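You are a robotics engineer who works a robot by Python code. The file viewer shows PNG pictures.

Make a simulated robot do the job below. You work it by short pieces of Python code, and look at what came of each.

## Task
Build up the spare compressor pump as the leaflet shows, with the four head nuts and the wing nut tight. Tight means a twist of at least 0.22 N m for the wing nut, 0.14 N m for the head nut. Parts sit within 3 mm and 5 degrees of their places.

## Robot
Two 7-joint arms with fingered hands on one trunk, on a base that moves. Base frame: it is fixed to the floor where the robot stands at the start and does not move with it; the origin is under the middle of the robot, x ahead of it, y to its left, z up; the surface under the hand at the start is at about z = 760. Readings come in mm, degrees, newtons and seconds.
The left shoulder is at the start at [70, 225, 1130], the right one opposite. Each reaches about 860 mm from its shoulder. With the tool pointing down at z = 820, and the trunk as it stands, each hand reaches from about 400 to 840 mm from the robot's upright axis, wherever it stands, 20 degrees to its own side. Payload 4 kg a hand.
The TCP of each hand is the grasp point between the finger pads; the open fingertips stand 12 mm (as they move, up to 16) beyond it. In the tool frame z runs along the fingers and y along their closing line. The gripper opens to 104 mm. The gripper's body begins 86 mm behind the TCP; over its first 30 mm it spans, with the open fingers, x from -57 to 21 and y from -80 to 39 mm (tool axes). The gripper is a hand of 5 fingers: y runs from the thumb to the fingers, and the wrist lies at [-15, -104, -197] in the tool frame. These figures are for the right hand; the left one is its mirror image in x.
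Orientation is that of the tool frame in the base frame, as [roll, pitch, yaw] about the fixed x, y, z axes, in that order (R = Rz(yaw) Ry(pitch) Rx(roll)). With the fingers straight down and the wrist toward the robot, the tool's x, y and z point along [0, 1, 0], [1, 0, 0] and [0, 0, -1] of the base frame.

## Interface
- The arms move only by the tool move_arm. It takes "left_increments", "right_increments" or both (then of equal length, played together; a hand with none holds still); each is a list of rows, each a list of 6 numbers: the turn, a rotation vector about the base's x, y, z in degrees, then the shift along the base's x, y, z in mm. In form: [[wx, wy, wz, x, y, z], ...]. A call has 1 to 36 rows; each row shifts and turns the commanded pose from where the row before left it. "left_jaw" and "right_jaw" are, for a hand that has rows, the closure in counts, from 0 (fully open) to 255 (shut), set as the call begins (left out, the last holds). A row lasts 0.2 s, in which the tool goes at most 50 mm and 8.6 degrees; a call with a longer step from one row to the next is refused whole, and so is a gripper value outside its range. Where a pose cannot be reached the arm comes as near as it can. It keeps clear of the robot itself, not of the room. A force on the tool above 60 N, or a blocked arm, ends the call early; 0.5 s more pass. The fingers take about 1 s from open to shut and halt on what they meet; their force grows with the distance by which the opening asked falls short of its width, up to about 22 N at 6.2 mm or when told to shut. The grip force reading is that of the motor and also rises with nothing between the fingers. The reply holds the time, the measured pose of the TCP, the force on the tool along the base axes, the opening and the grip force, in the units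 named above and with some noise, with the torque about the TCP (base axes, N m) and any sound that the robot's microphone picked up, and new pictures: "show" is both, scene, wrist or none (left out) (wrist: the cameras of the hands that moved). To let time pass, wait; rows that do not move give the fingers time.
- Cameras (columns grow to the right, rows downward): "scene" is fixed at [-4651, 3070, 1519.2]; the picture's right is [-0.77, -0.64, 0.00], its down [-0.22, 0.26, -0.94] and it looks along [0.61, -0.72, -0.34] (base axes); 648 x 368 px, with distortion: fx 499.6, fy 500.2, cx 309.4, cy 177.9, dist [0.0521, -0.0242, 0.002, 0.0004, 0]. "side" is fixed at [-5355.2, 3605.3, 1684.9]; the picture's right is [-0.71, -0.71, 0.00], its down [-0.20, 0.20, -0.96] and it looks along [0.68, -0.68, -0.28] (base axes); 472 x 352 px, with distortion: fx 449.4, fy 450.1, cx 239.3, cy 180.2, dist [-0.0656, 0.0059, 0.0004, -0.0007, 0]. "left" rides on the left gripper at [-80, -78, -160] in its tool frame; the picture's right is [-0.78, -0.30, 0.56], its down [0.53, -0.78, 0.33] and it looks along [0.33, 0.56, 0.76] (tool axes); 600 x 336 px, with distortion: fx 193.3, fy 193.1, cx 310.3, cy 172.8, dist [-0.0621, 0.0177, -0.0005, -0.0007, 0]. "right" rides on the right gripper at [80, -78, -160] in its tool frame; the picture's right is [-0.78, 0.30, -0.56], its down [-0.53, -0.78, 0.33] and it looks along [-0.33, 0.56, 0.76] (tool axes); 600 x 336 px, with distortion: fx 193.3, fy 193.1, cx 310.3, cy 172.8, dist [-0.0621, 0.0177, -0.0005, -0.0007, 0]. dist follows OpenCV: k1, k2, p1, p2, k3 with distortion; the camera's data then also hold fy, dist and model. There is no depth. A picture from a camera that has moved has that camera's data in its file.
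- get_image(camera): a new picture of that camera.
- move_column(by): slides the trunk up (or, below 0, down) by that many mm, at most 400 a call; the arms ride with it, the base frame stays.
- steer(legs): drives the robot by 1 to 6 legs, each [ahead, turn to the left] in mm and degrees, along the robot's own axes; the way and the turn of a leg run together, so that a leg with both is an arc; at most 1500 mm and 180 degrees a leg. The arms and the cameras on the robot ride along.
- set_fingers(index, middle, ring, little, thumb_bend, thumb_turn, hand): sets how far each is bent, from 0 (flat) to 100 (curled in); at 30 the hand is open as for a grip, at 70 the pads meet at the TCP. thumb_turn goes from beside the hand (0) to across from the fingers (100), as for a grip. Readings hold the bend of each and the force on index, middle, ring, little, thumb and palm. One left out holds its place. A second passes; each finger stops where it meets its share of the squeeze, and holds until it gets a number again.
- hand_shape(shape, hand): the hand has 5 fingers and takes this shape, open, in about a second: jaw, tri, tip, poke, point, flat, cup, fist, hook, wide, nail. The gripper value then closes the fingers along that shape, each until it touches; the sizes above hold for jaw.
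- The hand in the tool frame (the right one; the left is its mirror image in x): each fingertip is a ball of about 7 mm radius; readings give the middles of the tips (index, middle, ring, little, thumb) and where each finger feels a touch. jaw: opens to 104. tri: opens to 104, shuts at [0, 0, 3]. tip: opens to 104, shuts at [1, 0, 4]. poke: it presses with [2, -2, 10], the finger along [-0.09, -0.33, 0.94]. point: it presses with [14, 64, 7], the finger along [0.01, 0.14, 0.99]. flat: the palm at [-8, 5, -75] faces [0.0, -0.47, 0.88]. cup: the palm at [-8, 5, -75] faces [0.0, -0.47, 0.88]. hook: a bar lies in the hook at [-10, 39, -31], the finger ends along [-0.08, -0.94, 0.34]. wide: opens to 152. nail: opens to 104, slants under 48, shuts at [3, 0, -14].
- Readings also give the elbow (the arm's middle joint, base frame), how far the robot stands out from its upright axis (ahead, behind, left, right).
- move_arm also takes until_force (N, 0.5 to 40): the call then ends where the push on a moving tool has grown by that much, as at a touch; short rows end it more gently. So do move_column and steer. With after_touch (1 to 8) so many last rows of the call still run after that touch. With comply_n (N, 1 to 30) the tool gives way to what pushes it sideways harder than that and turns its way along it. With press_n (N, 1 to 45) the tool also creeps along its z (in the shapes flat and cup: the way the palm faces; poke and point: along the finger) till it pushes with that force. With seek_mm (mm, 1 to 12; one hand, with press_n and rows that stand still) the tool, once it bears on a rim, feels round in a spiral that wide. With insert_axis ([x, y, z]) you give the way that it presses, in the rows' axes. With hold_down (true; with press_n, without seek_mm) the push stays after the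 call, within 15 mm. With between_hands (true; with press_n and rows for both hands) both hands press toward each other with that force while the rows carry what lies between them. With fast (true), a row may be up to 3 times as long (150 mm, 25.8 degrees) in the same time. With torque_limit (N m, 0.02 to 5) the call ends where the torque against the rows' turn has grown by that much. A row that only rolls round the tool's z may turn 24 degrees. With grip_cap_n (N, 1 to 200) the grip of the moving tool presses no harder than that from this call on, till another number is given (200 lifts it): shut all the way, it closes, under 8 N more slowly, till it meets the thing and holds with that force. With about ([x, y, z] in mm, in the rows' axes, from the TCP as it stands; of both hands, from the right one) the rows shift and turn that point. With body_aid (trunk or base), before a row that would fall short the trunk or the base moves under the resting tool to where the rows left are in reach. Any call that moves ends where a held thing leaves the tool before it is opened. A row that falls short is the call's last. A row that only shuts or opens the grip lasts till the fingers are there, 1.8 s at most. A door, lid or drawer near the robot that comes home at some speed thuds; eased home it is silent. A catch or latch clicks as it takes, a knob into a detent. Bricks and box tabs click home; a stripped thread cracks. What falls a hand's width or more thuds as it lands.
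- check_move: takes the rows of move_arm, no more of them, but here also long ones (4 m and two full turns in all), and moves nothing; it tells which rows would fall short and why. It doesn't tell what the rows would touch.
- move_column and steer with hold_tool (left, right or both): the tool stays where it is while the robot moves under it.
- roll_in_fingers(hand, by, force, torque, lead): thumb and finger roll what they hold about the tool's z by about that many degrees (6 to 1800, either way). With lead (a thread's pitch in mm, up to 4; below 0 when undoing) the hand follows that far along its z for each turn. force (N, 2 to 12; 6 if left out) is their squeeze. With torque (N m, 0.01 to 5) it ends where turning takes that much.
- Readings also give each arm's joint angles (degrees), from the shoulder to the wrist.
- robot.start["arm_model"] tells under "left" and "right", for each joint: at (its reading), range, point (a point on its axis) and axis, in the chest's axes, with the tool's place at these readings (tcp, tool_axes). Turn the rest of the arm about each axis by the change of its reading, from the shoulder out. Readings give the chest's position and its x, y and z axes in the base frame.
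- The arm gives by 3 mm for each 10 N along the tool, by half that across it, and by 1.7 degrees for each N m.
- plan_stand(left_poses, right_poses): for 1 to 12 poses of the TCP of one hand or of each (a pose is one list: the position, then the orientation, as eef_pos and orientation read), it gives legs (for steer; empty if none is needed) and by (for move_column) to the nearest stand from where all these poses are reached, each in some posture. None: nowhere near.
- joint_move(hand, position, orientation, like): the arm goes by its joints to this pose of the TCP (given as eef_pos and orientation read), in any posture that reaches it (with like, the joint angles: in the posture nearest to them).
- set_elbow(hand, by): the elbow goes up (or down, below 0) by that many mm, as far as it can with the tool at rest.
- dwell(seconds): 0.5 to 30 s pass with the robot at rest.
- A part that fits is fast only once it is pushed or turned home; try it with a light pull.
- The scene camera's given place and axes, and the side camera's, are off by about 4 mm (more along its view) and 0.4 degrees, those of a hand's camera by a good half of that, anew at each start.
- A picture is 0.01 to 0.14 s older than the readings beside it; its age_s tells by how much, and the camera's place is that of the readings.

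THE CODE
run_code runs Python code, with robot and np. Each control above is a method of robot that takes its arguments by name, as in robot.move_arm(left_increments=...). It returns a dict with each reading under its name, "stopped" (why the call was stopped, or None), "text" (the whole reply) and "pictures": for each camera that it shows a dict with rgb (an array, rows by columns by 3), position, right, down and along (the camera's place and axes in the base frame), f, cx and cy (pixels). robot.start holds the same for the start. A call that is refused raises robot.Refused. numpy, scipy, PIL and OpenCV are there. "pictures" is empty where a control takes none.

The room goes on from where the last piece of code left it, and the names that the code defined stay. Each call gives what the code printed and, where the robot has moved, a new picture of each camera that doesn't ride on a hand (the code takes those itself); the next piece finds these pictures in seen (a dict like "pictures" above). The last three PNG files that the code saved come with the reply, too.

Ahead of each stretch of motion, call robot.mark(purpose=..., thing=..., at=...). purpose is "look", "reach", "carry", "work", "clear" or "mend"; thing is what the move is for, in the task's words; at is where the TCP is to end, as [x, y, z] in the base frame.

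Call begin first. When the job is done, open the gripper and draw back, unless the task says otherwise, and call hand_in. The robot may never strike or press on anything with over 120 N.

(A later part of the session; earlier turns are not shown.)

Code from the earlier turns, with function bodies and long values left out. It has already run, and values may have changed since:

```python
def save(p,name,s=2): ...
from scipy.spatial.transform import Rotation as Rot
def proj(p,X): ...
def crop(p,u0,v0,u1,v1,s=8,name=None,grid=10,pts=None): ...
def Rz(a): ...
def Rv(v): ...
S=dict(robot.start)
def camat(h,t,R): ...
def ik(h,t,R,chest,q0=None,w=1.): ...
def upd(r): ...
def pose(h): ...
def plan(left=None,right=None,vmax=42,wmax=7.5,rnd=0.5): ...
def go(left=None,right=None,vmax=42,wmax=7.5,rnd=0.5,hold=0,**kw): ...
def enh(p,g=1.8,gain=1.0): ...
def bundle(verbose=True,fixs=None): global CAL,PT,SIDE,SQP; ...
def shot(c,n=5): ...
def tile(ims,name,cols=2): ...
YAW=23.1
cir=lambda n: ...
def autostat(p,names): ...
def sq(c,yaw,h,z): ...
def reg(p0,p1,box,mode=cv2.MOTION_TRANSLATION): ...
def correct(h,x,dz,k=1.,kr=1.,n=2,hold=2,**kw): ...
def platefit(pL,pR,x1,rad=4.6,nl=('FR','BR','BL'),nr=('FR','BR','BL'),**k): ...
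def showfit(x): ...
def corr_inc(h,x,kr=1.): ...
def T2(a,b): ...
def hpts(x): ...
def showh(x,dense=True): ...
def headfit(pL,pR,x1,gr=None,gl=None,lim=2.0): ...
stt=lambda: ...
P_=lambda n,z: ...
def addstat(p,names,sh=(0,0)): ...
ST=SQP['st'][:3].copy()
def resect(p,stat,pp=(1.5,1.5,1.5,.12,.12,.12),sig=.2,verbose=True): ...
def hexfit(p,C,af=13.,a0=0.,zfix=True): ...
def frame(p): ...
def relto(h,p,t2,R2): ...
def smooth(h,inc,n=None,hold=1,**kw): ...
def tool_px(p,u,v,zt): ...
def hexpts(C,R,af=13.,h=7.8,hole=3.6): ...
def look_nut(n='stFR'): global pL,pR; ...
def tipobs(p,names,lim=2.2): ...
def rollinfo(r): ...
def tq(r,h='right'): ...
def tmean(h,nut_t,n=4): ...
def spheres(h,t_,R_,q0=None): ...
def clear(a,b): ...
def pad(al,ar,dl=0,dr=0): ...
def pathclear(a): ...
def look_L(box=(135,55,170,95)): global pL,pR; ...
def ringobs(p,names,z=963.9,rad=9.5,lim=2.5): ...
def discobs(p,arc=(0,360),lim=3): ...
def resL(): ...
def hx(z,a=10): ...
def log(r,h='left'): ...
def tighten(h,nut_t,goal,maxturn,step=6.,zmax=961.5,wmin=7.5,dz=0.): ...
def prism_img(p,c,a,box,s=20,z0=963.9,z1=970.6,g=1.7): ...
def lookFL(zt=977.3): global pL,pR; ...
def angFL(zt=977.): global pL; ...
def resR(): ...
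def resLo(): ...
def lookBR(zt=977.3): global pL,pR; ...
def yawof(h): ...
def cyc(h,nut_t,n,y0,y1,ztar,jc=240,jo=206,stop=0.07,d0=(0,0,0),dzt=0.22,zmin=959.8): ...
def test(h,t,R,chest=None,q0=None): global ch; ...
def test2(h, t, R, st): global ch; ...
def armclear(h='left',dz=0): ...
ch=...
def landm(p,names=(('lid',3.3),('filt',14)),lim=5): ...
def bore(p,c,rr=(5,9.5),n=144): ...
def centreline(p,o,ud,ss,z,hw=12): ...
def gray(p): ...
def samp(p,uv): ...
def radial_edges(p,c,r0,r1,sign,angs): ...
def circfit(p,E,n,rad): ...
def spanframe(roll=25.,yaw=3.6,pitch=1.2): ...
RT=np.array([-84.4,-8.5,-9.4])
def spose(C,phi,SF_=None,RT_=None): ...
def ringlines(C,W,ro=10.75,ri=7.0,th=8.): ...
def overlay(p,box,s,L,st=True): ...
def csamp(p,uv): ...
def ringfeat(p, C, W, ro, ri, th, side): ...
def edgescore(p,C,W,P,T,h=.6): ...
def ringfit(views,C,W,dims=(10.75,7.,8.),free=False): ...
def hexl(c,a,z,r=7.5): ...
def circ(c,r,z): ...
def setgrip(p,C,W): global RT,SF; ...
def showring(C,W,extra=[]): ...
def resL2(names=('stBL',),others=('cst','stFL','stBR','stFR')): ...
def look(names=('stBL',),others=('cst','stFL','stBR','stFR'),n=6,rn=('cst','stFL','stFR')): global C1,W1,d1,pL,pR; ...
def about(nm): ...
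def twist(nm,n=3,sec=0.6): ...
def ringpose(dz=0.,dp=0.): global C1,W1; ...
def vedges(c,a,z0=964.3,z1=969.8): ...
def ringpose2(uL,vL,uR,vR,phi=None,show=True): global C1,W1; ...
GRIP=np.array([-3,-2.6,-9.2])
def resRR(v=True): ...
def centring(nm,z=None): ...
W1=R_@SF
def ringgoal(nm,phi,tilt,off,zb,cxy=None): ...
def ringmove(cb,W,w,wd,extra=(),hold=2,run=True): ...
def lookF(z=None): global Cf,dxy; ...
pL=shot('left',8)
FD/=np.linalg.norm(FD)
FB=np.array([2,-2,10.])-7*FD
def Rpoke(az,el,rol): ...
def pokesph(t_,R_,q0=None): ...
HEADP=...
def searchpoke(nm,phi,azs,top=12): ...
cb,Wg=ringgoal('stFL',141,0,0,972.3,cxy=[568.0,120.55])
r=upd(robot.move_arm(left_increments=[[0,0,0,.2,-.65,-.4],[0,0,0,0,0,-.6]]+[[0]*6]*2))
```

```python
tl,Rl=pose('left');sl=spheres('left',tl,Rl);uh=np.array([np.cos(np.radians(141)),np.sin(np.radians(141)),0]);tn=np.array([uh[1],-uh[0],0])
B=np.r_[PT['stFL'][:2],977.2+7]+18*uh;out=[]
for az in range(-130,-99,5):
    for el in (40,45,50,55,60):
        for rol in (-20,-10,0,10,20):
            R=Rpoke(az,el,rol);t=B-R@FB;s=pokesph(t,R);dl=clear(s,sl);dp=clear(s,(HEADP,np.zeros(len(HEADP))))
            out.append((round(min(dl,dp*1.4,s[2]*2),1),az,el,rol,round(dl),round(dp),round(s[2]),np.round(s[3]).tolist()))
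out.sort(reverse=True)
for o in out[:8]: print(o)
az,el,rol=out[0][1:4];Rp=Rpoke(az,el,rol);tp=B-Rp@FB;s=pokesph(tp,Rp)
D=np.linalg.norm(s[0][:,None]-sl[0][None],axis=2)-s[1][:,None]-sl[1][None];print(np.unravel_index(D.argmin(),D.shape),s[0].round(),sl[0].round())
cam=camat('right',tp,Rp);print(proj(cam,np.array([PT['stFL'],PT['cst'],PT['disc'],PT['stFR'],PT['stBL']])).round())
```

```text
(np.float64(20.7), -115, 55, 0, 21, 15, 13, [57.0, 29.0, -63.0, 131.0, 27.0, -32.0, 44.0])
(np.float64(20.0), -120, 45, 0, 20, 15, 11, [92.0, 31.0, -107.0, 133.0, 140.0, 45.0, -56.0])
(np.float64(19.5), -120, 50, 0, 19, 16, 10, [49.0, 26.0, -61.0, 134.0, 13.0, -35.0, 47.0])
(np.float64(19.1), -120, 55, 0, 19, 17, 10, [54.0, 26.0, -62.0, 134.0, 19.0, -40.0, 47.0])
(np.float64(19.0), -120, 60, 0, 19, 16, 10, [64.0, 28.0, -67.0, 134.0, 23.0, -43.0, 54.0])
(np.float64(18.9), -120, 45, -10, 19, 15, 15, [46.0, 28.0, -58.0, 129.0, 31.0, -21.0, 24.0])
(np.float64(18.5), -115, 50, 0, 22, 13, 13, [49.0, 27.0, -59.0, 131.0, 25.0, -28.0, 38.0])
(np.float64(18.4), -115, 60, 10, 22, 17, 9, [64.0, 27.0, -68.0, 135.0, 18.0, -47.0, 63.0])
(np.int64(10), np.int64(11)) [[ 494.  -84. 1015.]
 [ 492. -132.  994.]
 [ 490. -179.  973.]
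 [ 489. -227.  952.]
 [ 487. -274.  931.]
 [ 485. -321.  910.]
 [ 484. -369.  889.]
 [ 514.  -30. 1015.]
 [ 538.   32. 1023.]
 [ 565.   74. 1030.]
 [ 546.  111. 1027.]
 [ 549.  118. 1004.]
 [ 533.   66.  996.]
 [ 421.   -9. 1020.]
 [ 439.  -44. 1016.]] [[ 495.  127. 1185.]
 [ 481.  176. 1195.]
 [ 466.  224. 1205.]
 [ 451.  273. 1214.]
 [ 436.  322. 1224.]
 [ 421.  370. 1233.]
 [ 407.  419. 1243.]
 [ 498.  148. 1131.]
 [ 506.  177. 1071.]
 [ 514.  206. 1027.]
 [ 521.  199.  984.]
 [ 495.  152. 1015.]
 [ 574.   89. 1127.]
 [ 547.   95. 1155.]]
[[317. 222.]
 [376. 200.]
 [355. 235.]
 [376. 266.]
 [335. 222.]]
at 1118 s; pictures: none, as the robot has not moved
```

```python
Rp=Rpoke(-115,55,0);tp=B-Rp@FB;dv=np.array([np.cos(np.radians(-115)),np.sin(np.radians(-115)),0])
t0,R0=pose('right')
Rm=Rot.from_rotvec(Rot.from_matrix(Rp@R0.T).as_rotvec()*.6).as_matrix()@R0
WPr=[(np.array([620,-40,1012.]),Rm),(tp+dv*55+[0,0,28],Rp),(tp+dv*4+[0,0,14],Rp)]
a=plan(right=WPr,vmax=36,wmax=7,rnd=.5)
def pokepath(a):
    P=list(pose('right'));q=S['right_joint angles'];sl=spheres('left',*pose('left'));o=[]
    for row in a['right_increments']:
        row=np.array(row);P=[P[0]+row[3:],Rv(row[:3])@P[1]];s=pokesph(*P,q);q=s[3];o.append((round(clear(s,sl)),round(clear(s,(HEADP,np.zeros(len(HEADP))))),round(s[2])))
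    return o
print(pokepath(a));print(robot.check_move(**a)['text'][:300])
```

```text
[(237, 198, 49), (222, 183, 48), (192, 161, 43), (163, 140, 35), (137, 120, 27), (113, 100, 20), (88, 79, 15), (66, 65, 11), (51, 61, 8), (35, 61, 5), (22, 48, 7), (17, 29, 10), (17, 20, 12)]
every row is in reach
right fingertips at the last pose, as now bent (base frame): [[554.0, 126.0, 1023.0], [550.0, 84.0, 1024.0], [562.0, 70.0, 1025.0], [571.0, 61.0, 1028.0], [545.0, 104.0, 993.0]]
at 1118 s; pictures: scene, side
```

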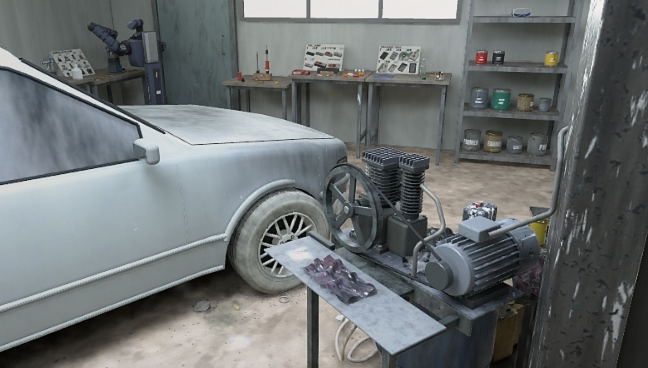

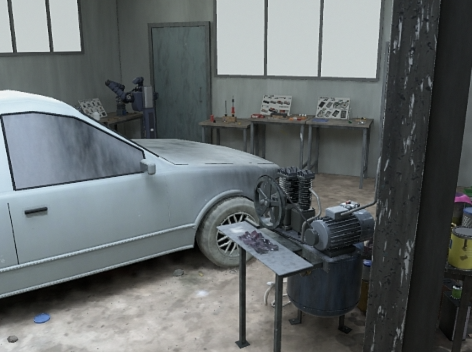

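```python
robot.mark(purpose="reach",thing="ring spanner (press its ring onto the front-left head nut)",at=tp.round().tolist())
r=upd(robot.hand_shape(shape='poke',hand='right'));print(r['right_fingertips'],r['right_bend'])
WPr=[(np.array([620,-40,1012.]),Rm),(tp+dv*75+[4,0,28],Rp),(tp+dv*30+[0,0,20],Rp)]
r=go(right=WPr,vmax=36,wmax=7,rnd=.5);log(r,'left')
pL=shot('left',5);pR=shot('right',5);save(pL,'a.png');save(pR,'b.png')
```

```text
[[2.2, 7.0, 4.3], [-8.9, -3.8, -41.7], [-25.1, -7.7, -49.7], [-37.9, -8.9, -56.8], [10.1, -0.4, -36.7]] [65.0, 90.0, 92.0, 93.0, 100.0, 94.0]
t 1122.4 stopped None
  right [543.2, 101.7, 1006.6] [125.7, -3.0, 159.5] F [0.6, 0.1, 0.5] T [0.0, 0.02, 0.0] w 0.3 g 0.0 ff [0.1, 0.0, 0.0, 0.0, 0.0, 0.0]
t1122.4 [500.0, 174.2, 967.7] yaw55.1 F [0.7, -0.3, -0.4] T [-0.01, 0.0, -0.01] w 4.3 g 10.3 ff 10.2 9.7 tips [-3.8, 8.4, -13.6] [-2.2, -12.5, -14.2] touch [-3.4, 3.5, -11.4] [-3.0, -9.3, -6.8]
at 1122 s; pictures: scene, side, a.png, b.png
```

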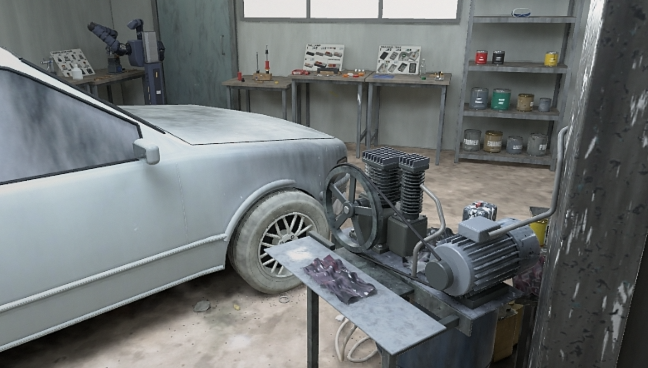

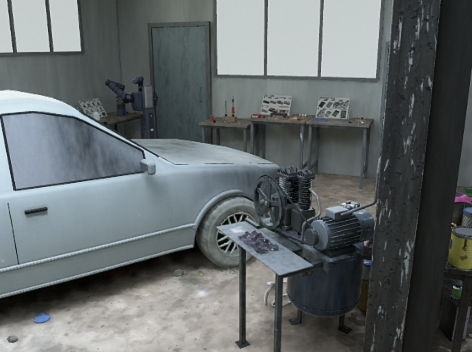

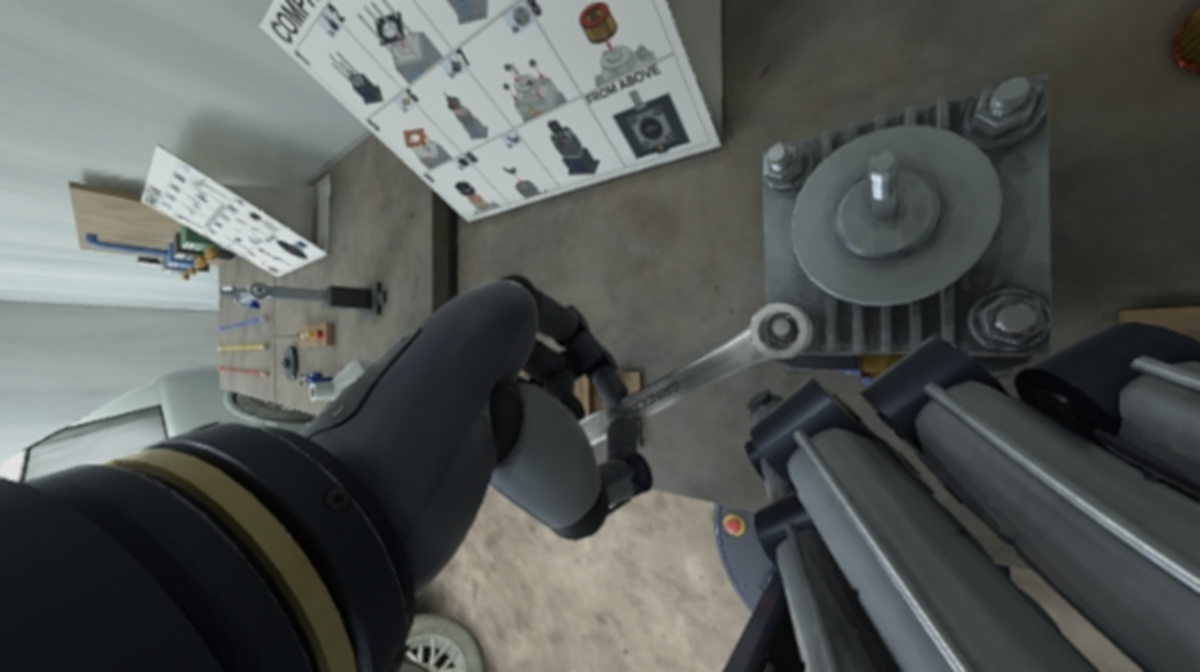

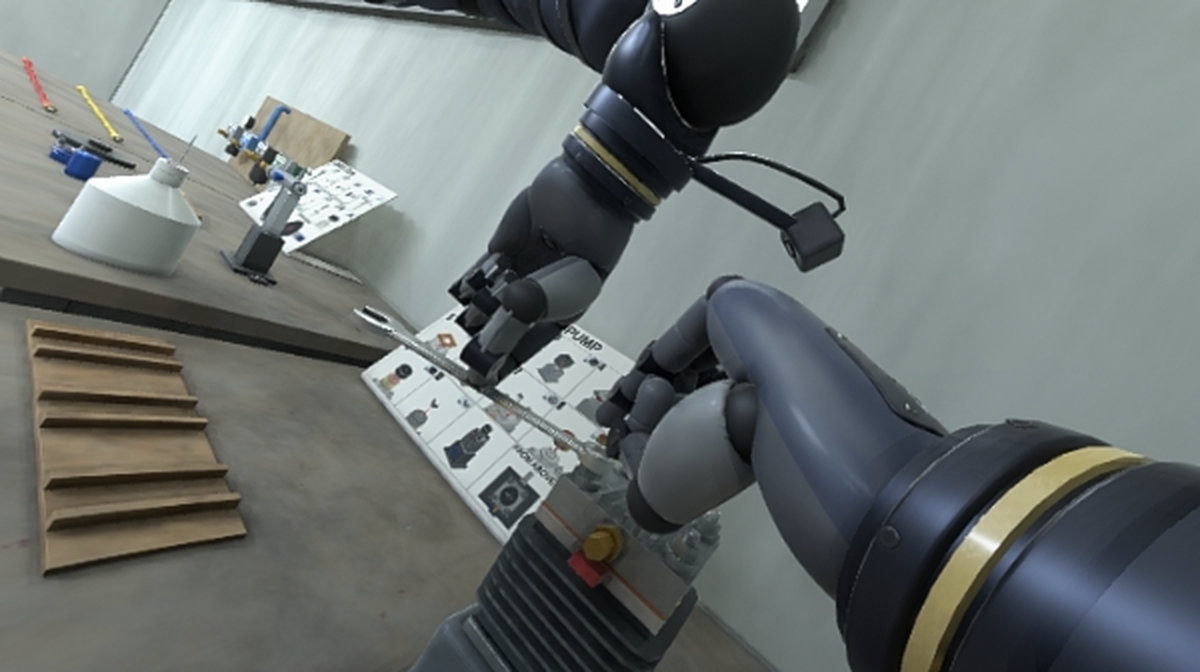

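```python
FBa=np.array(S['right_fingertips'][0]);print(FBa)
tp=B-Rp@FBa;t0,R0=pose('right');print(tp,t0)
r=go(right=[(tp+[0,0,9],Rp)],vmax=14,wmax=5);log(r,'left')
pL=shot('left',6);pR=shot('right',6)
t0,R0=pose('right');ball=t0+R0@np.array(S['right_fingertips'][0]);print(ball)
crop(enh(pL,1.3),320,110,470,230,7,'a.png',pts=[ball,B-[0,0,7]]);crop(enh(pR,1.3),250,165,370,275,9,'b.png',pts=[ball,B-[0,0,7],PT['stFL']])
```

```text
[1.8 1.5 2.5]
[554.6 128.4 984.3] [ 543.2  101.7 1006.6]
t 1123.9 stopped None
  right [555.5, 129.2, 992.2] [125.4, -3.5, 159.7] F [-0.3, -0.4, 0.3] T [-0.01, -0.03, 0.03] w 0.3 g 0.0 ff [0.0, 0.1, 0.0, 0.0, 0.0, 0.1]
t1123.9 [500.0, 174.1, 967.8] yaw55.1 F [-0.2, 0.8, 0.0] T [-0.01, 0.02, -0.01] w 4.3 g 9.9 ff 10.0 9.7 tips [-3.8, 8.4, -13.6] [-2.2, -12.5, -14.2] touch [-3.7, 3.4, -11.1] [-3.4, -9.1, -7.2] 
[554.8 132.6 992.1]
at 1124 s; pictures: scene, side, a.png, b.png
```

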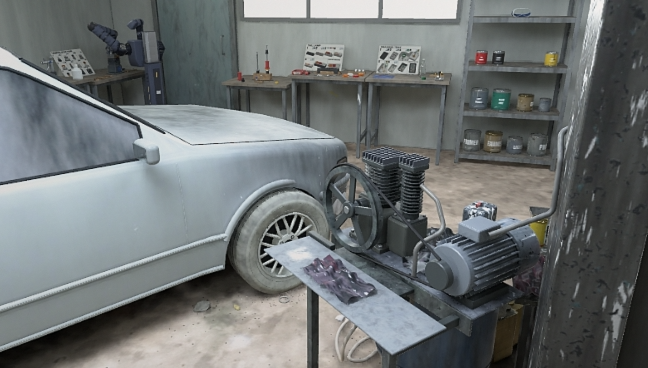

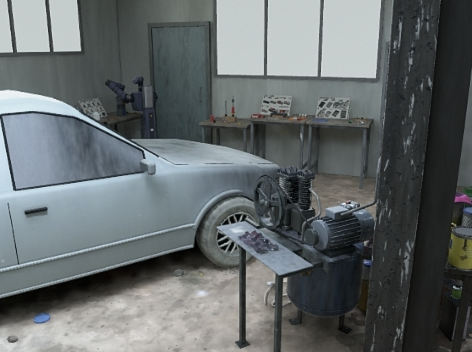

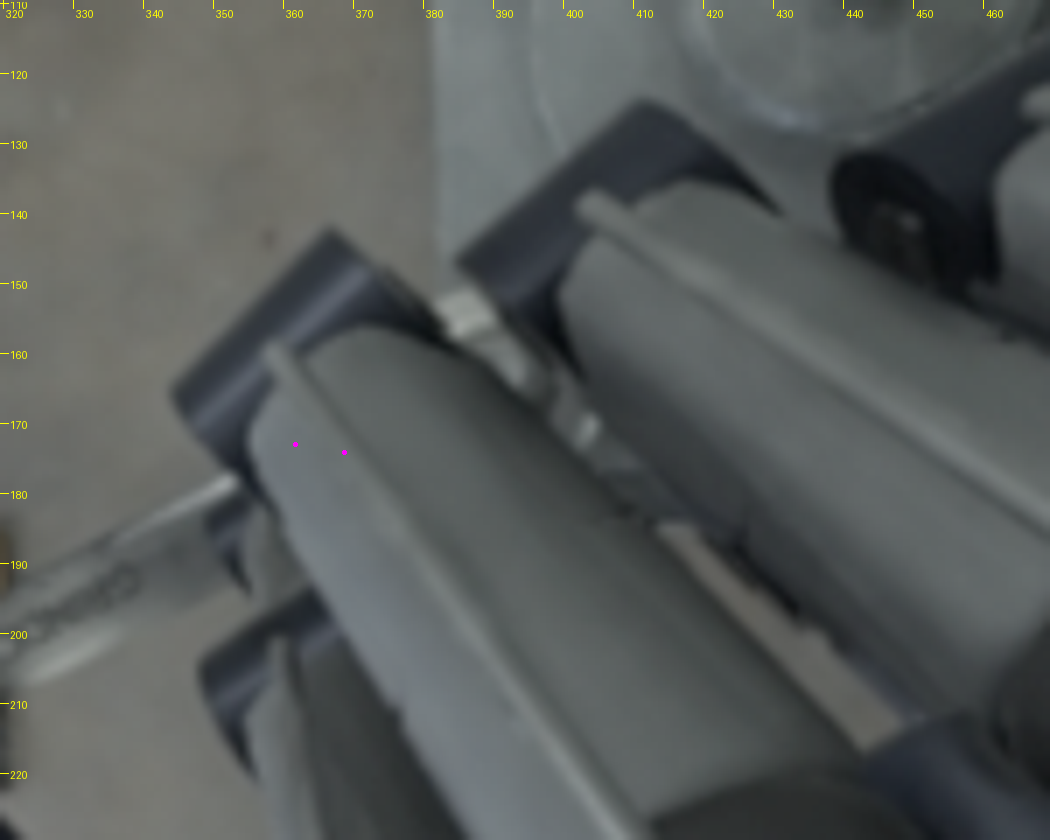

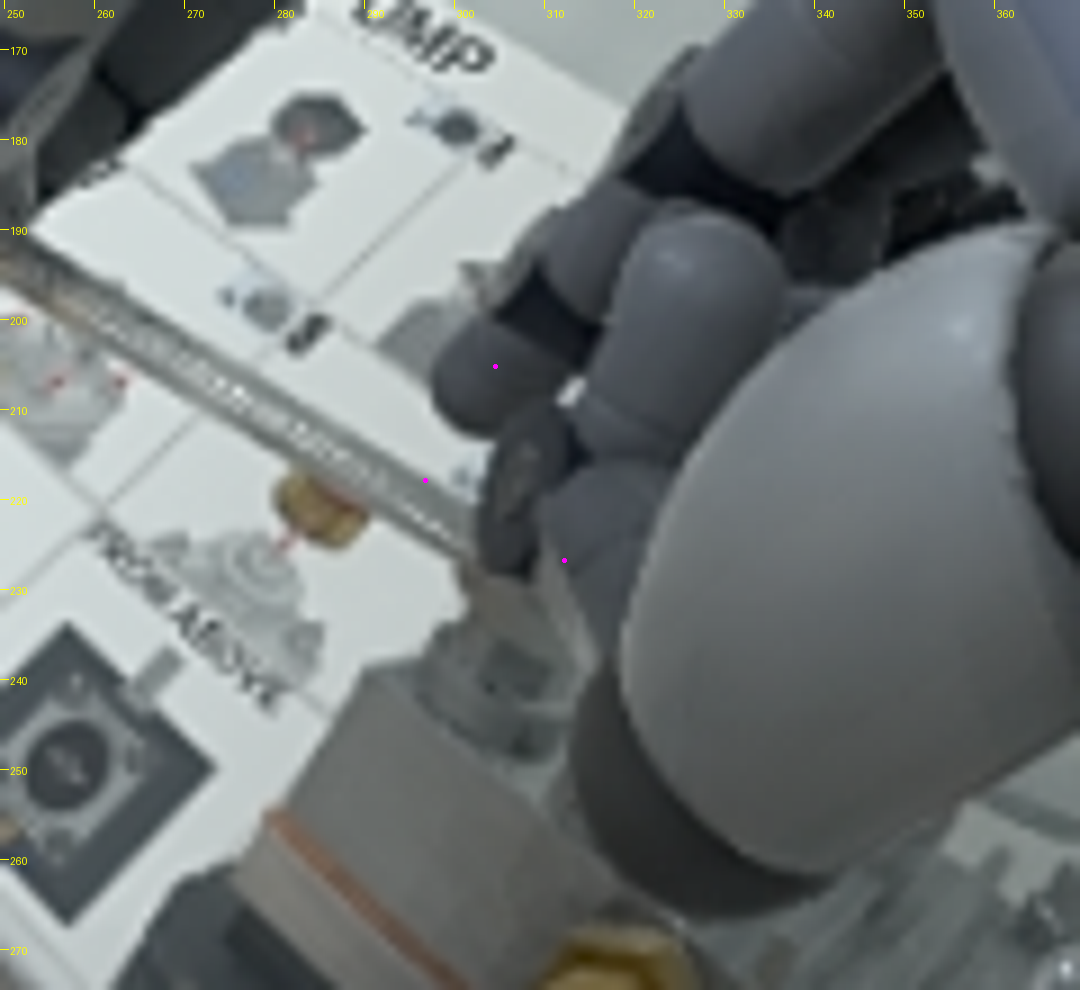

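```python
robot.mark(purpose="work",thing="ring spanner (press its ring onto the front-left head nut)",at=(tp-[0,0,4]).round().tolist())
pRc=pR
r=upd(robot.move_arm(right_increments=[[0,0,0,-.5,-.6,-3.5],[0,0,0,0,0,-2],[0,0,0,0,0,-2],[0,0,0,0,0,-2],[0,0,0,0,0,-1.5],[0,0,0,0,0,-1.5]],until_force=2));log(r,'right');log(r,'left')
pR=shot('right',6)
tile([overlay(pRc,(275,195,335,255),10,[]),overlay(pR,(275,185,335,245),10,[])],'a.png')
```

```text
t1126.0 [555.3, 127.8, 981.2] yaw69.6 F [-0.4, -0.1, 0.6] T [0.0, 0.02, 0.05] w 0.3 g 0.2 ff 1.7 0.0 tips [1.8, 1.5, 2.5] [5.4, -3.1, -41.1] touch [1.7, -3.9, 6.5] None stopped in row 6 (right hand): the force on the tool changed by as much as was asked; the commanded pose now lies on the row's line, as far along as the tool got
t1126.0 [500.0, 174.1, 967.5] yaw55.1 F [1.3, -0.3, -1.9] T [0.02, 0.02, -0.01] w 5.1 g 10.5 ff 10.2 9.8 tips [-4.9, 8.0, -13.5] [-4.7, -13.4, -13.9] touch [-4.4, 3.7, -12.3] [-5.1, -8.7, -7.8] stopped in row 6 (right hand): the force on the tool changed by as much as was asked; the commanded pose now lies on the row's line, as far along as the tool got
at 1126 s; pictures: scene, side, a.png
```

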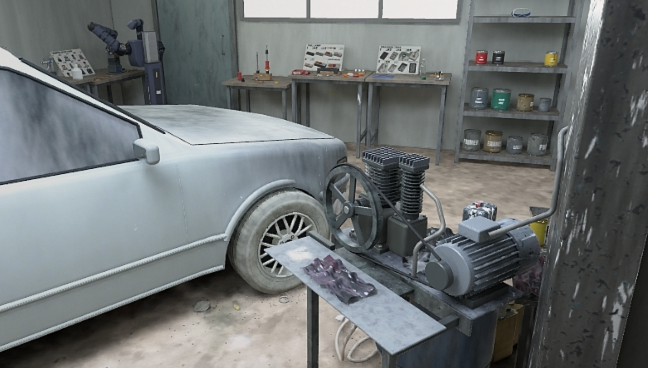

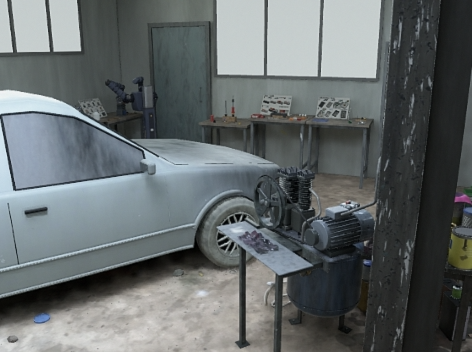

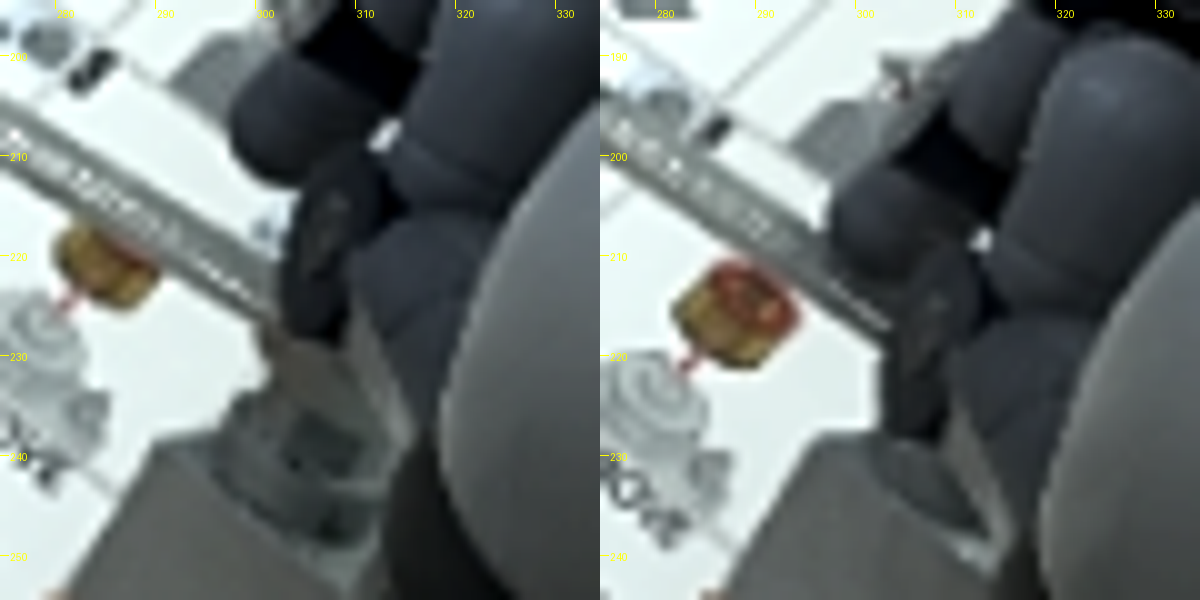

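```python
dl=np.r_[0,0,0,-uh*.7+[0,0,-3.6]]
r=upd(robot.move_arm(left_increments=[(dl*.5).tolist()]*2+[[0]*6]*5,right_increments=[[0]*6]*2+[[0,0,0,0,0,3],np.r_[0,0,0,dv*6+[0,0,8]].tolist(),np.r_[0,0,0,dv*14+[0,0,8]].tolist(),np.r_[0,0,0,dv*14+[0,0,3]].tolist(),np.r_[0,0,0,dv*6].tolist()]));log(r,'left');log(r,'right')
pL=shot('left',8);pR=shot('right',6);resect(pL,discobs(pL,lim=6)*2+tipobs(pL,['stFL'],lim=3));resect(pL,discobs(pL)*2+tipobs(pL,['stFL','stBL','cst','stBR'],lim=1.5))
t_,R_=frame(pL);print(t_,t_+R_@RT)
tile([overlay(pL,(368,143,412,187),13,[]),overlay(pR,(265,200,325,260),10,[])],'a.png')
```

```text
t1127.8 [499.5, 173.9, 964.6] yaw55.1 F [-0.5, -0.4, -0.6] T [-0.02, -0.01, -0.06] w 5.2 g 9.7 ff 11.4 10.4 tips [-4.3, 8.1, -14.7] [-2.9, -12.4, -13.6] touch [-2.8, 4.2, -10.8] [-3.9, -8.8, -7.0] 
t1127.8 [537.4, 91.4, 1002.6] yaw69.6 F [0.8, 0.0, -0.1] T [0.01, -0.02, 0.01] w 0.3 g 0.1 ff 0.1 0.1 tips [2.5, 0.0, 3.2] [5.4, -3.1, -41.1] touch None None 
resect [-0.75, -0.03, 0.88, -0.08, 0.02, -0.12] disc(-0.1,-0.1) disc(-0.1,-0.1) stFL(0.5,0.3)
resect [-0.63, -0.32, -0.09, -0.23, -0.16, 0.01] disc(-0.6,-0.1) disc(-0.6,-0.1) stFL(0.4,0.1) stBL(-0.1,0.5) cst(0.2,-0.4) stBR(0.2,0.2)
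[501.  174.8 964.3] [568.  120.  976.1]
at 1128 s; pictures: scene, side, a.png
```

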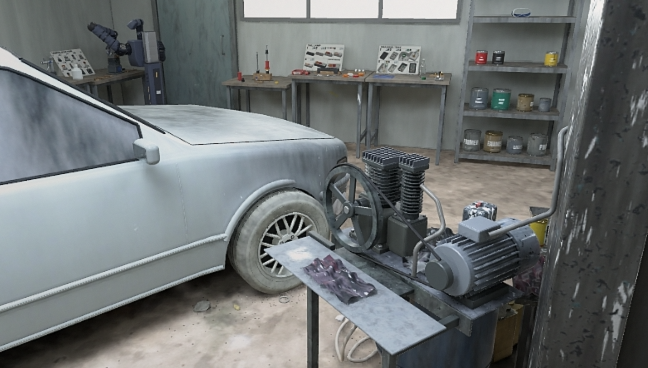

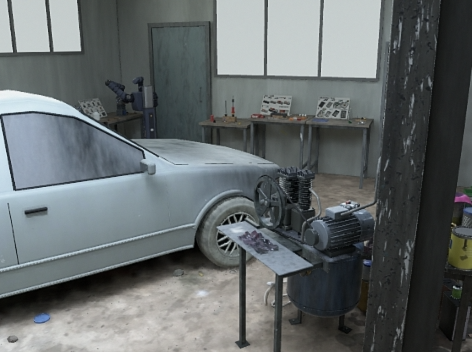

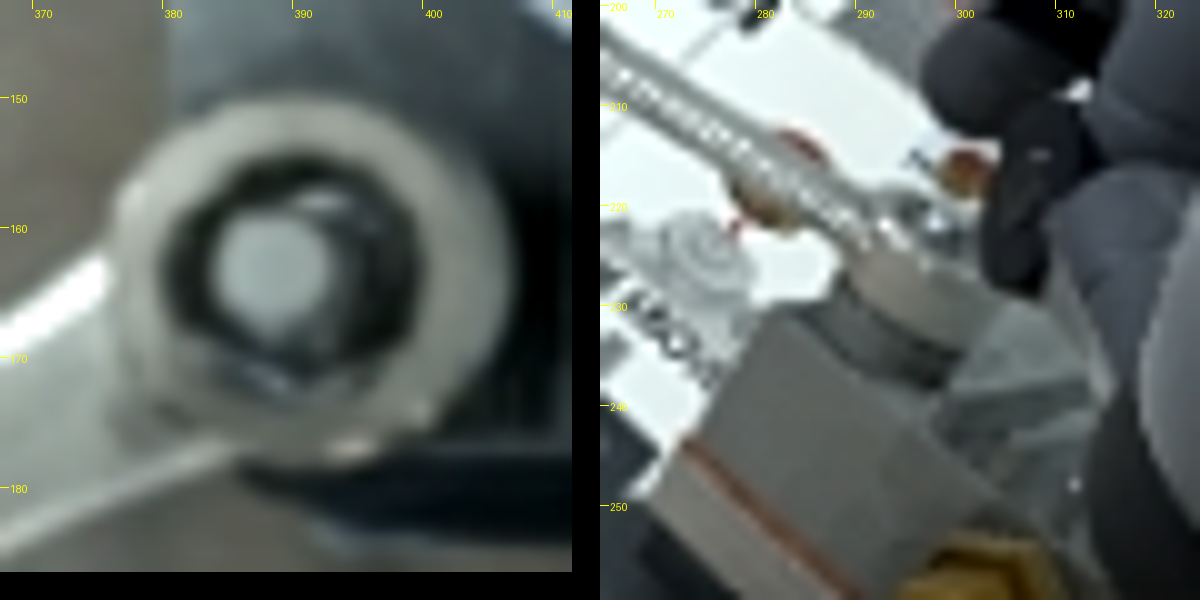

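```python
robot.mark(purpose="work",thing="front-left head nut",at=[515,188,962])
ab=about('stFL')
rows=[[0,0,-1,0,0,-1.2],[0,0,-1.5,0,0,-1.2]]+[[0,0,-1.5,0,0,0]]*18
r=upd(robot.move_arm(left_increments=rows,about=ab,until_force=2.6));log(r)
pL=shot('left',8);pR=shot('right',6);resect(pL,discobs(pL,lim=6)*2+tipobs(pL,['stFL'],lim=3),verbose=False);resect(pL,discobs(pL)*2+tipobs(pL,['stFL','stBL','cst','stBR'],lim=1.5))
twist('stFL',2)
tile([overlay(pL,(368,143,412,187),13,[]),overlay(pR,(265,200,325,260),10,[])],'a.png')
```

```text
t1130.1 [509.6, 184.4, 960.5] yaw44.4 F [-0.3, 0.7, -1.3] T [-0.03, -0.01, 0.01] w 4.8 g 9.9 ff 11.6 10.5 tips [-4.3, 8.1, -14.7] [-2.9, -12.4, -13.6] touch [-2.1, 3.5, -10.7] [0.3, -8.3, -7.1] stopped in row 9 (left hand): the force on the tool changed by as much as was asked; the commanded pose now lies on the row's line, as far along as the tool got
resect [-0.12, -0.2, -0.2, -0.26, -0.1, 0.01] disc(-0.5,-0.2) disc(-0.5,-0.2) stFL(0.4,0.4) stBL(0.0,0.4) cst(0.1,-0.4) stBR(0.1,0.3)
F [[-1.52, 1.73, -0.49], [-1.69, 1.73, -0.33]] Tz [0.04, 0.07] dF [-1.1, -1.2] twist 0.059 w 4.8 [-3.4, 3.3, -10.9] [-0.2, -7.5, -6.7]
at 1131 s; pictures: scene, side, a.png
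```

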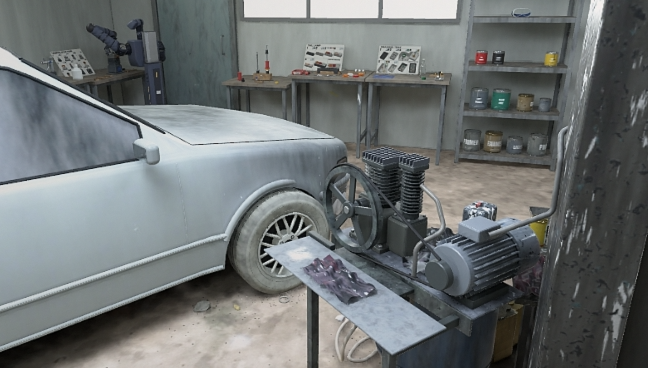

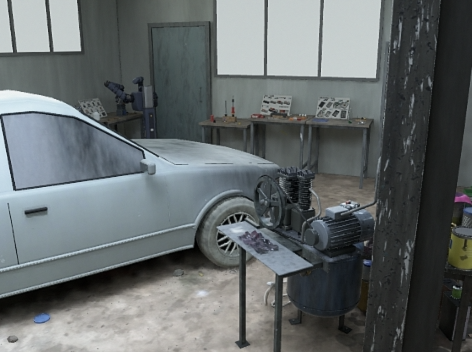

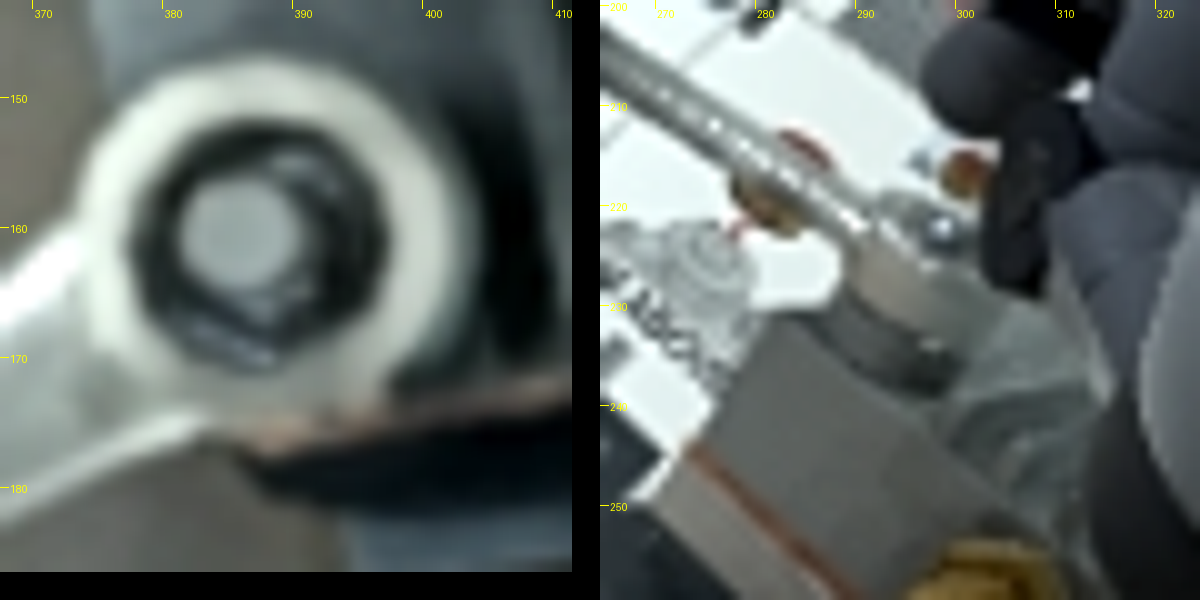

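```python
def spin(nm,steps,goal=0.235,d0=(0,0,0),fr0=0):
    t_,R_=frame(pL);abt=R_.T@(np.r_[PT[nm][:2],968]-t_)+R_.T@(-np.array(d0,float));fr=fr0;dd=np.array(d0,float);fz=-.6
    for st in steps:
        R=pose('left')[1];ab=R@(abt);rr=-ab.copy();rr[2]=0;ur=rr/np.linalg.norm(rr)
        d=dd+ur*np.clip(.35*fr,-.8,.8)+[0,0,np.clip(.8*(fz+.5),-.7,.7)];dd=np.zeros(3);abt=abt-R.T@(ur*np.clip(.35*fr,-.8,.8));n=max(2,int(np.ceil(st/2.5)))
        r=upd(robot.move_arm(left_increments=[np.r_[0,0,-st/n,d/n].round(3).tolist()]*n+[[0]*6]*3,about=ab.round(2).tolist()))
        F=np.array(r['left_mean force']);fr=F@ur;fz=F[2];tw=np.cross(rr/1000,F)[2]
        print('yaw %.1f'%yawof('left'),r['left_eef_pos'],'fr %.1f fz %.1f'%(fr,fz),'lever twist %.3f'%tw,'Tz',r['left_torque'][2],'ff',r['left_finger forces'][0],r['left_finger forces'][4],'w',r['left_grip_width'],r['stopped'] or '')
        if r['stopped'] or tw+r['left_torque'][2]*.5>goal or r['left_grip_width']<3: break
    return r
u2=np.array([np.cos(np.radians(131)),np.sin(np.radians(131)),0]);t2=np.array([u2[1],-u2[0],0])
r=spin('stFL',[2,4,4,4],d0=t2*2.0,fr0=2.35,goal=.17)
pL=shot('left',8);pR=shot('right',6);resect(pL,discobs(pL,lim=6)*2+tipobs(pL,['stFL'],lim=3),verbose=False);resect(pL,discobs(pL)*2+tipobs(pL,['stFL','stBL','cst','stBR'],lim=1.5))
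tile([overlay(pL,(368,143,412,187),13,[]),overlay(pR,(265,200,325,260),10,[])],'a.png')
```

```text
yaw 41.6 [514.2, 187.4, 960.2] fr 0.3 fz -0.8 lever twist 0.113 Tz 0.0 ff 11.7 11.2 w 4.8 
yaw 37.8 [517.5, 191.0, 961.2] fr -0.9 fz -0.6 lever twist 0.135 Tz 0.02 ff 11.7 11.3 w 4.8 
yaw 33.7 [522.4, 193.3, 961.9] fr 1.0 fz -0.5 lever twist 0.159 Tz 0.04 ff 11.3 11.1 w 4.8 
resect [0.4, -0.54, -0.54, -0.22, -0.07, 0.03] disc(-0.4,-0.0) disc(-0.4,-0.0) stFL(0.5,0.6) stBL(0.2,-0.0) cst(0.1,-0.4) stBR(0.0,0.3)
at 1135 s; pictures: scene, side, a.png
```

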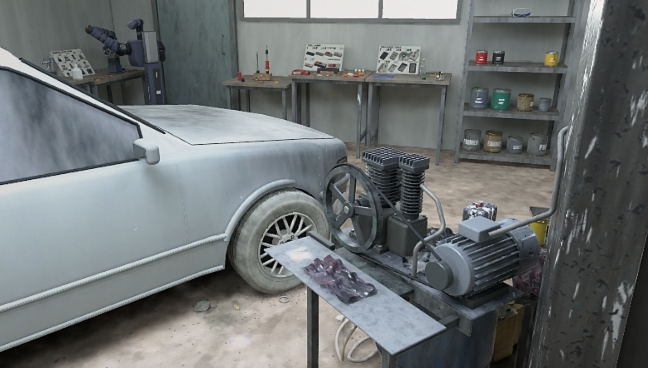

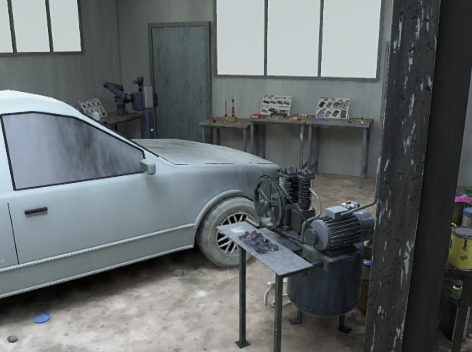

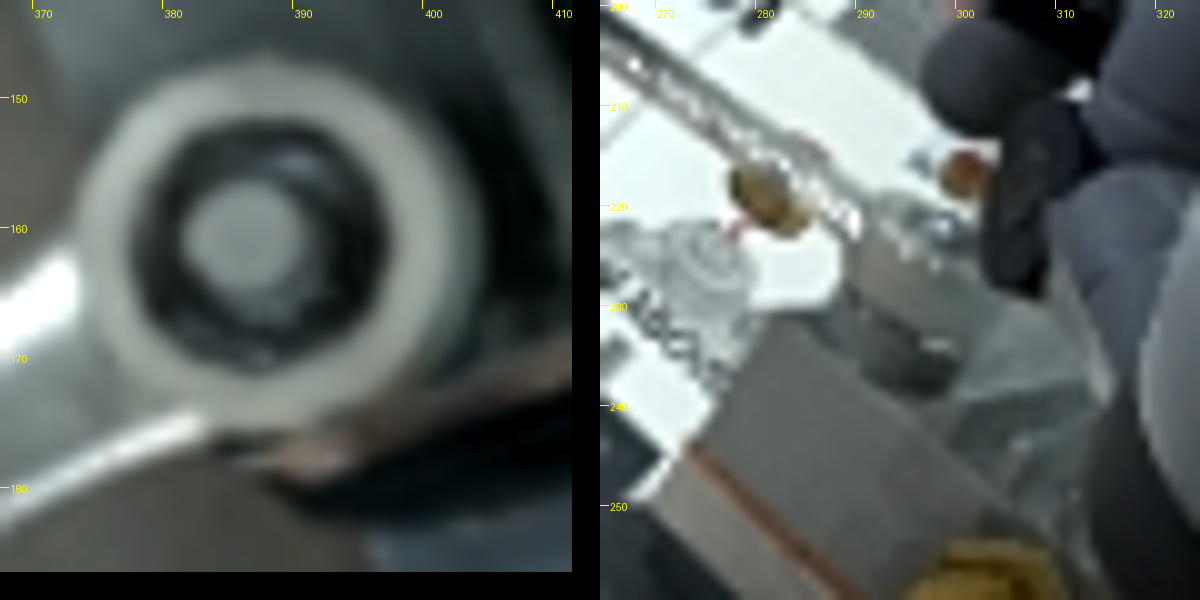

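```python
r=spin('stFL',[8],fr0=1.0,goal=.25)
pL=shot('left',8);resect(pL,discobs(pL,lim=6)*2+tipobs(pL,['stFL'],lim=3),verbose=False);resect(pL,discobs(pL)*2+tipobs(pL,['stFL','stBL','cst','stBR'],lim=1.5))
twist('stFL',2)
tile([overlay(pL,(368,143,412,187),13,[])],'a.png')
```

```text
yaw 25.7 [533.1, 199.8, 960.5] fr 1.9 fz 0.1 lever twist 0.241 Tz 0.02 ff 10.9 11.6 w 4.7 
resect [-0.17, -0.73, -0.26, -0.22, -0.01, -0.07] disc(-0.4,-0.1) disc(-0.4,-0.1) stFL(0.4,0.2) stBL(0.2,0.4) cst(0.1,-0.2) stBR(0.0,0.1)
F [[-3.48, 0.46, -0.11], [-3.18, 0.47, -0.02]] Tz [0.03, 0.02] dF [0.6, 0.6] twist 0.275 w 4.7 [-2.4, 4.2, -11.2] [-1.1, -7.9, -7.2]
at 1137 s; pictures: scene, side, a.png
```

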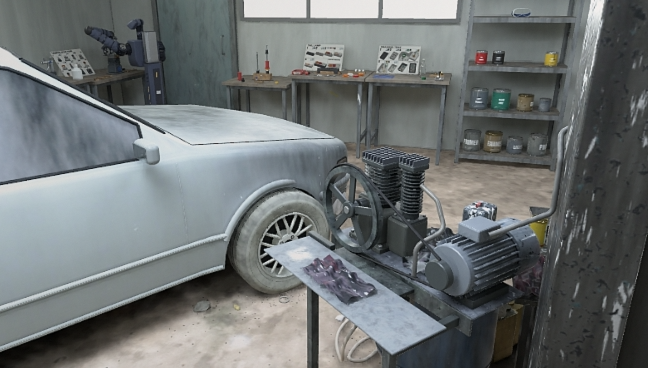

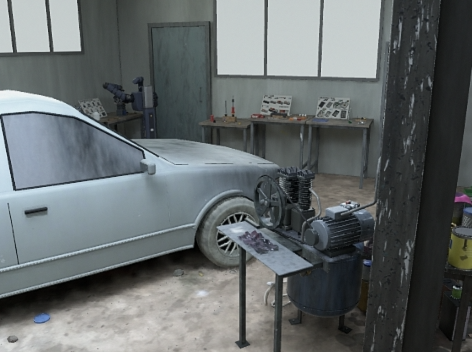

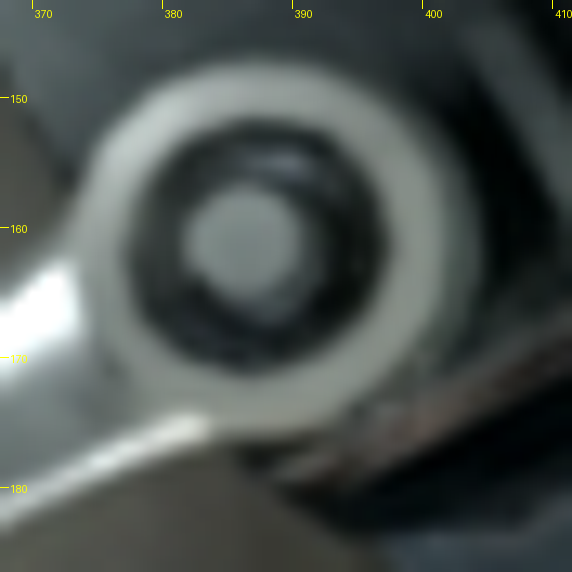

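```python
robot.mark(purpose="clear",thing="ring spanner off front-left head nut",at=[528,198,985])
def frt(nm):
    t_=pose('left')[0];ur=np.r_[t_[:2]+[1,.4]-PT[nm][:2],0];ur/=np.linalg.norm(ur);return ur,np.array([ur[1],-ur[0],0])
def showF(r,nm):
    ur,tn=frt(nm);F=np.array(r['left_mean force']);print(r['left_eef_pos'],'yaw %.1f'%yawof('left'),'fr %.2f ft %.2f fz %.2f'%(F@ur,F@tn,F[2]),'Tz',r['left_torque'][2],'ff',r['left_finger forces'][0],r['left_finger forces'][4],'w',r['left_grip_width'],r['left_touch'][0],r['left_touch'][4],r['stopped'] or '');return F@ur,F@tn,F[2]
ur,tn=frt('stFL');ab=about('stFL')
r=upd(robot.move_arm(left_increments=[np.r_[0,0,1.5,ur*.35+[0,0,.4]].round(3).tolist()]*2+[[0]*6]*4,about=ab));showF(r,'stFL')
```

```text
[530.4, 199.0, 962.7] yaw 28.8 fr -1.38 ft -0.71 fz -0.61 Tz 0.02 ff 10.9 10.3 w 4.8 [-3.5, 4.7, -11.1] [-3.0, -8.3, -7.2]
at 1139 s; pictures: scene, side
```

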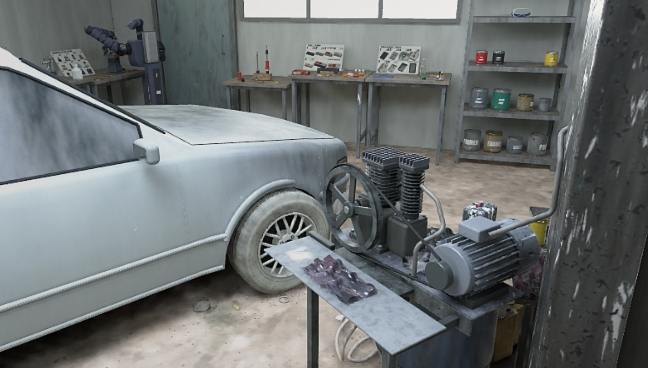

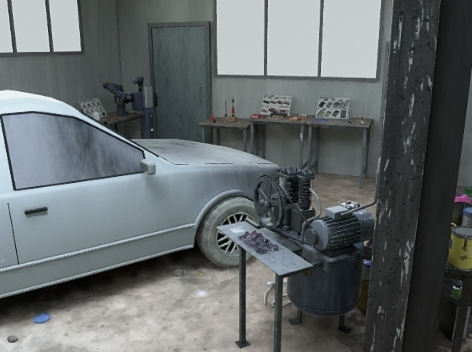

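```python
ur,tn=frt('stFL')
r=upd(robot.move_arm(left_increments=[np.r_[0,0,1,-ur*.2].round(3).tolist()]*2+[[0,0,0,0,0,1.5]]*2+[[0]*6]*3,about=ab));fr,ft,fz=showF(r,'stFL')
pR=shot('right',6);pL=shot('left',6);tile([overlay(pL,(368,143,412,187),13,[]),overlay(pR,(265,200,325,260),10,[])],'a.png')
```

```text
[528.7, 197.1, 964.9] yaw 30.6 fr -0.42 ft 0.04 fz -1.20 Tz 0.02 ff 10.4 9.9 w 4.9 [-3.2, 4.1, -11.3] [-3.9, -8.5, -7.5]
at 1140 s; pictures: scene, side, a.png
```

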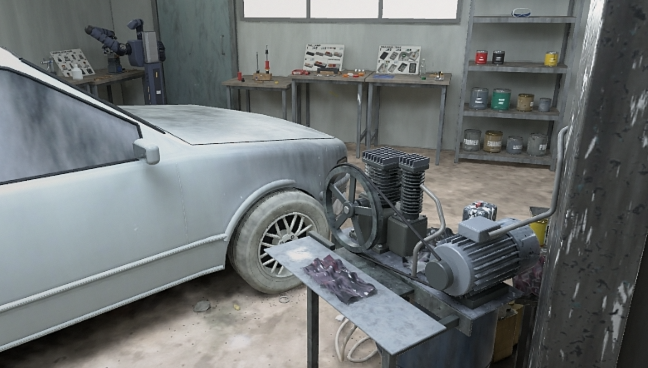

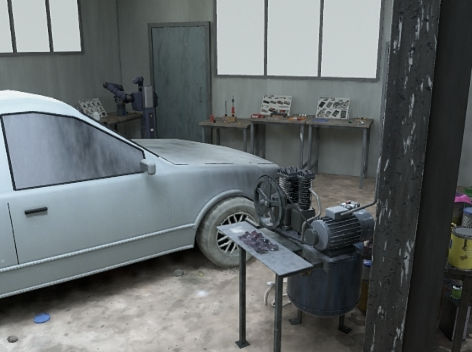

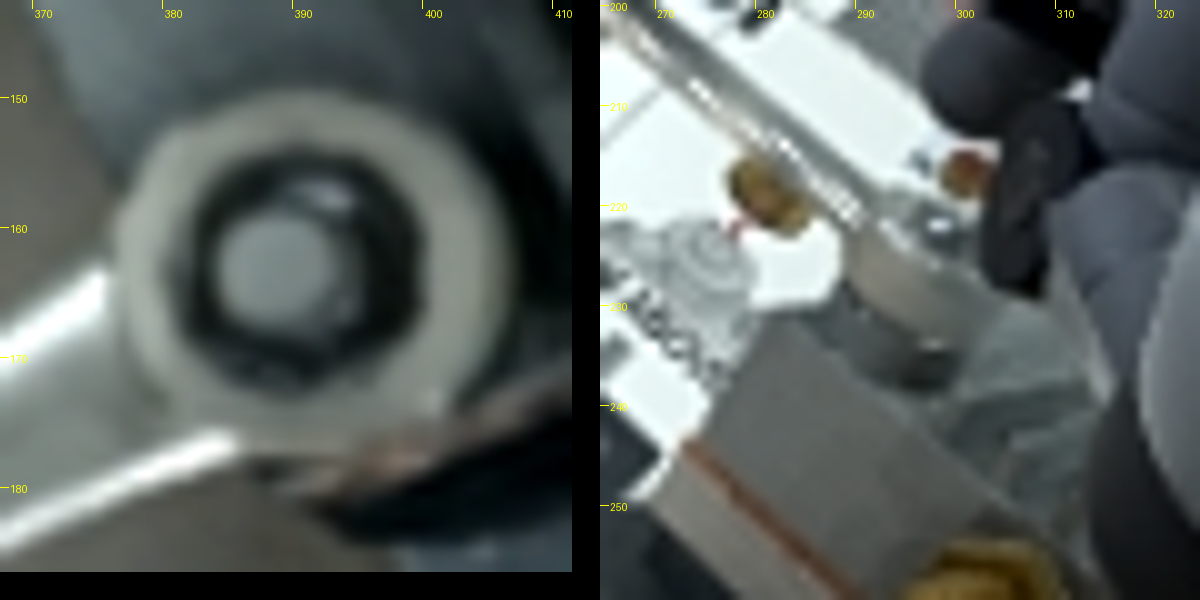

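```python
ur,tn=frt('stFL');ax=-np.cross(ur,[0,0,1]);g=(pose('left')[1]@GRIP).round(2).tolist()
rows=[]
for k in range(8):
    dr=[-.5,0,.5,0,-.5,0,.3,0][k];dy=[0,-.6,0,.9,0,-.9,0,.5][k]
    rows.append(np.r_[ax*.65+[0,0,dy],ur*dr+[0,0,-.6 if k<2 else 0.1]].round(3).tolist())
r=upd(robot.move_arm(left_increments=rows+[[0]*6]*3,about=g));fr,ft,fz=showF(r,'stFL')
pR=shot('right',6);pL=shot('left',6);tile([overlay(pL,(368,143,412,187),13,[]),overlay(pR,(265,200,325,260),10,[])],'a.png')
```

```text
[529.6, 195.8, 963.5] yaw 30.5 fr -0.44 ft -0.24 fz -0.89 Tz -0.02 ff 9.3 9.5 w 4.7 [-3.3, 4.1, -11.6] [-4.6, -8.5, -7.1]
at 1142 s; pictures: scene, side, a.png
```

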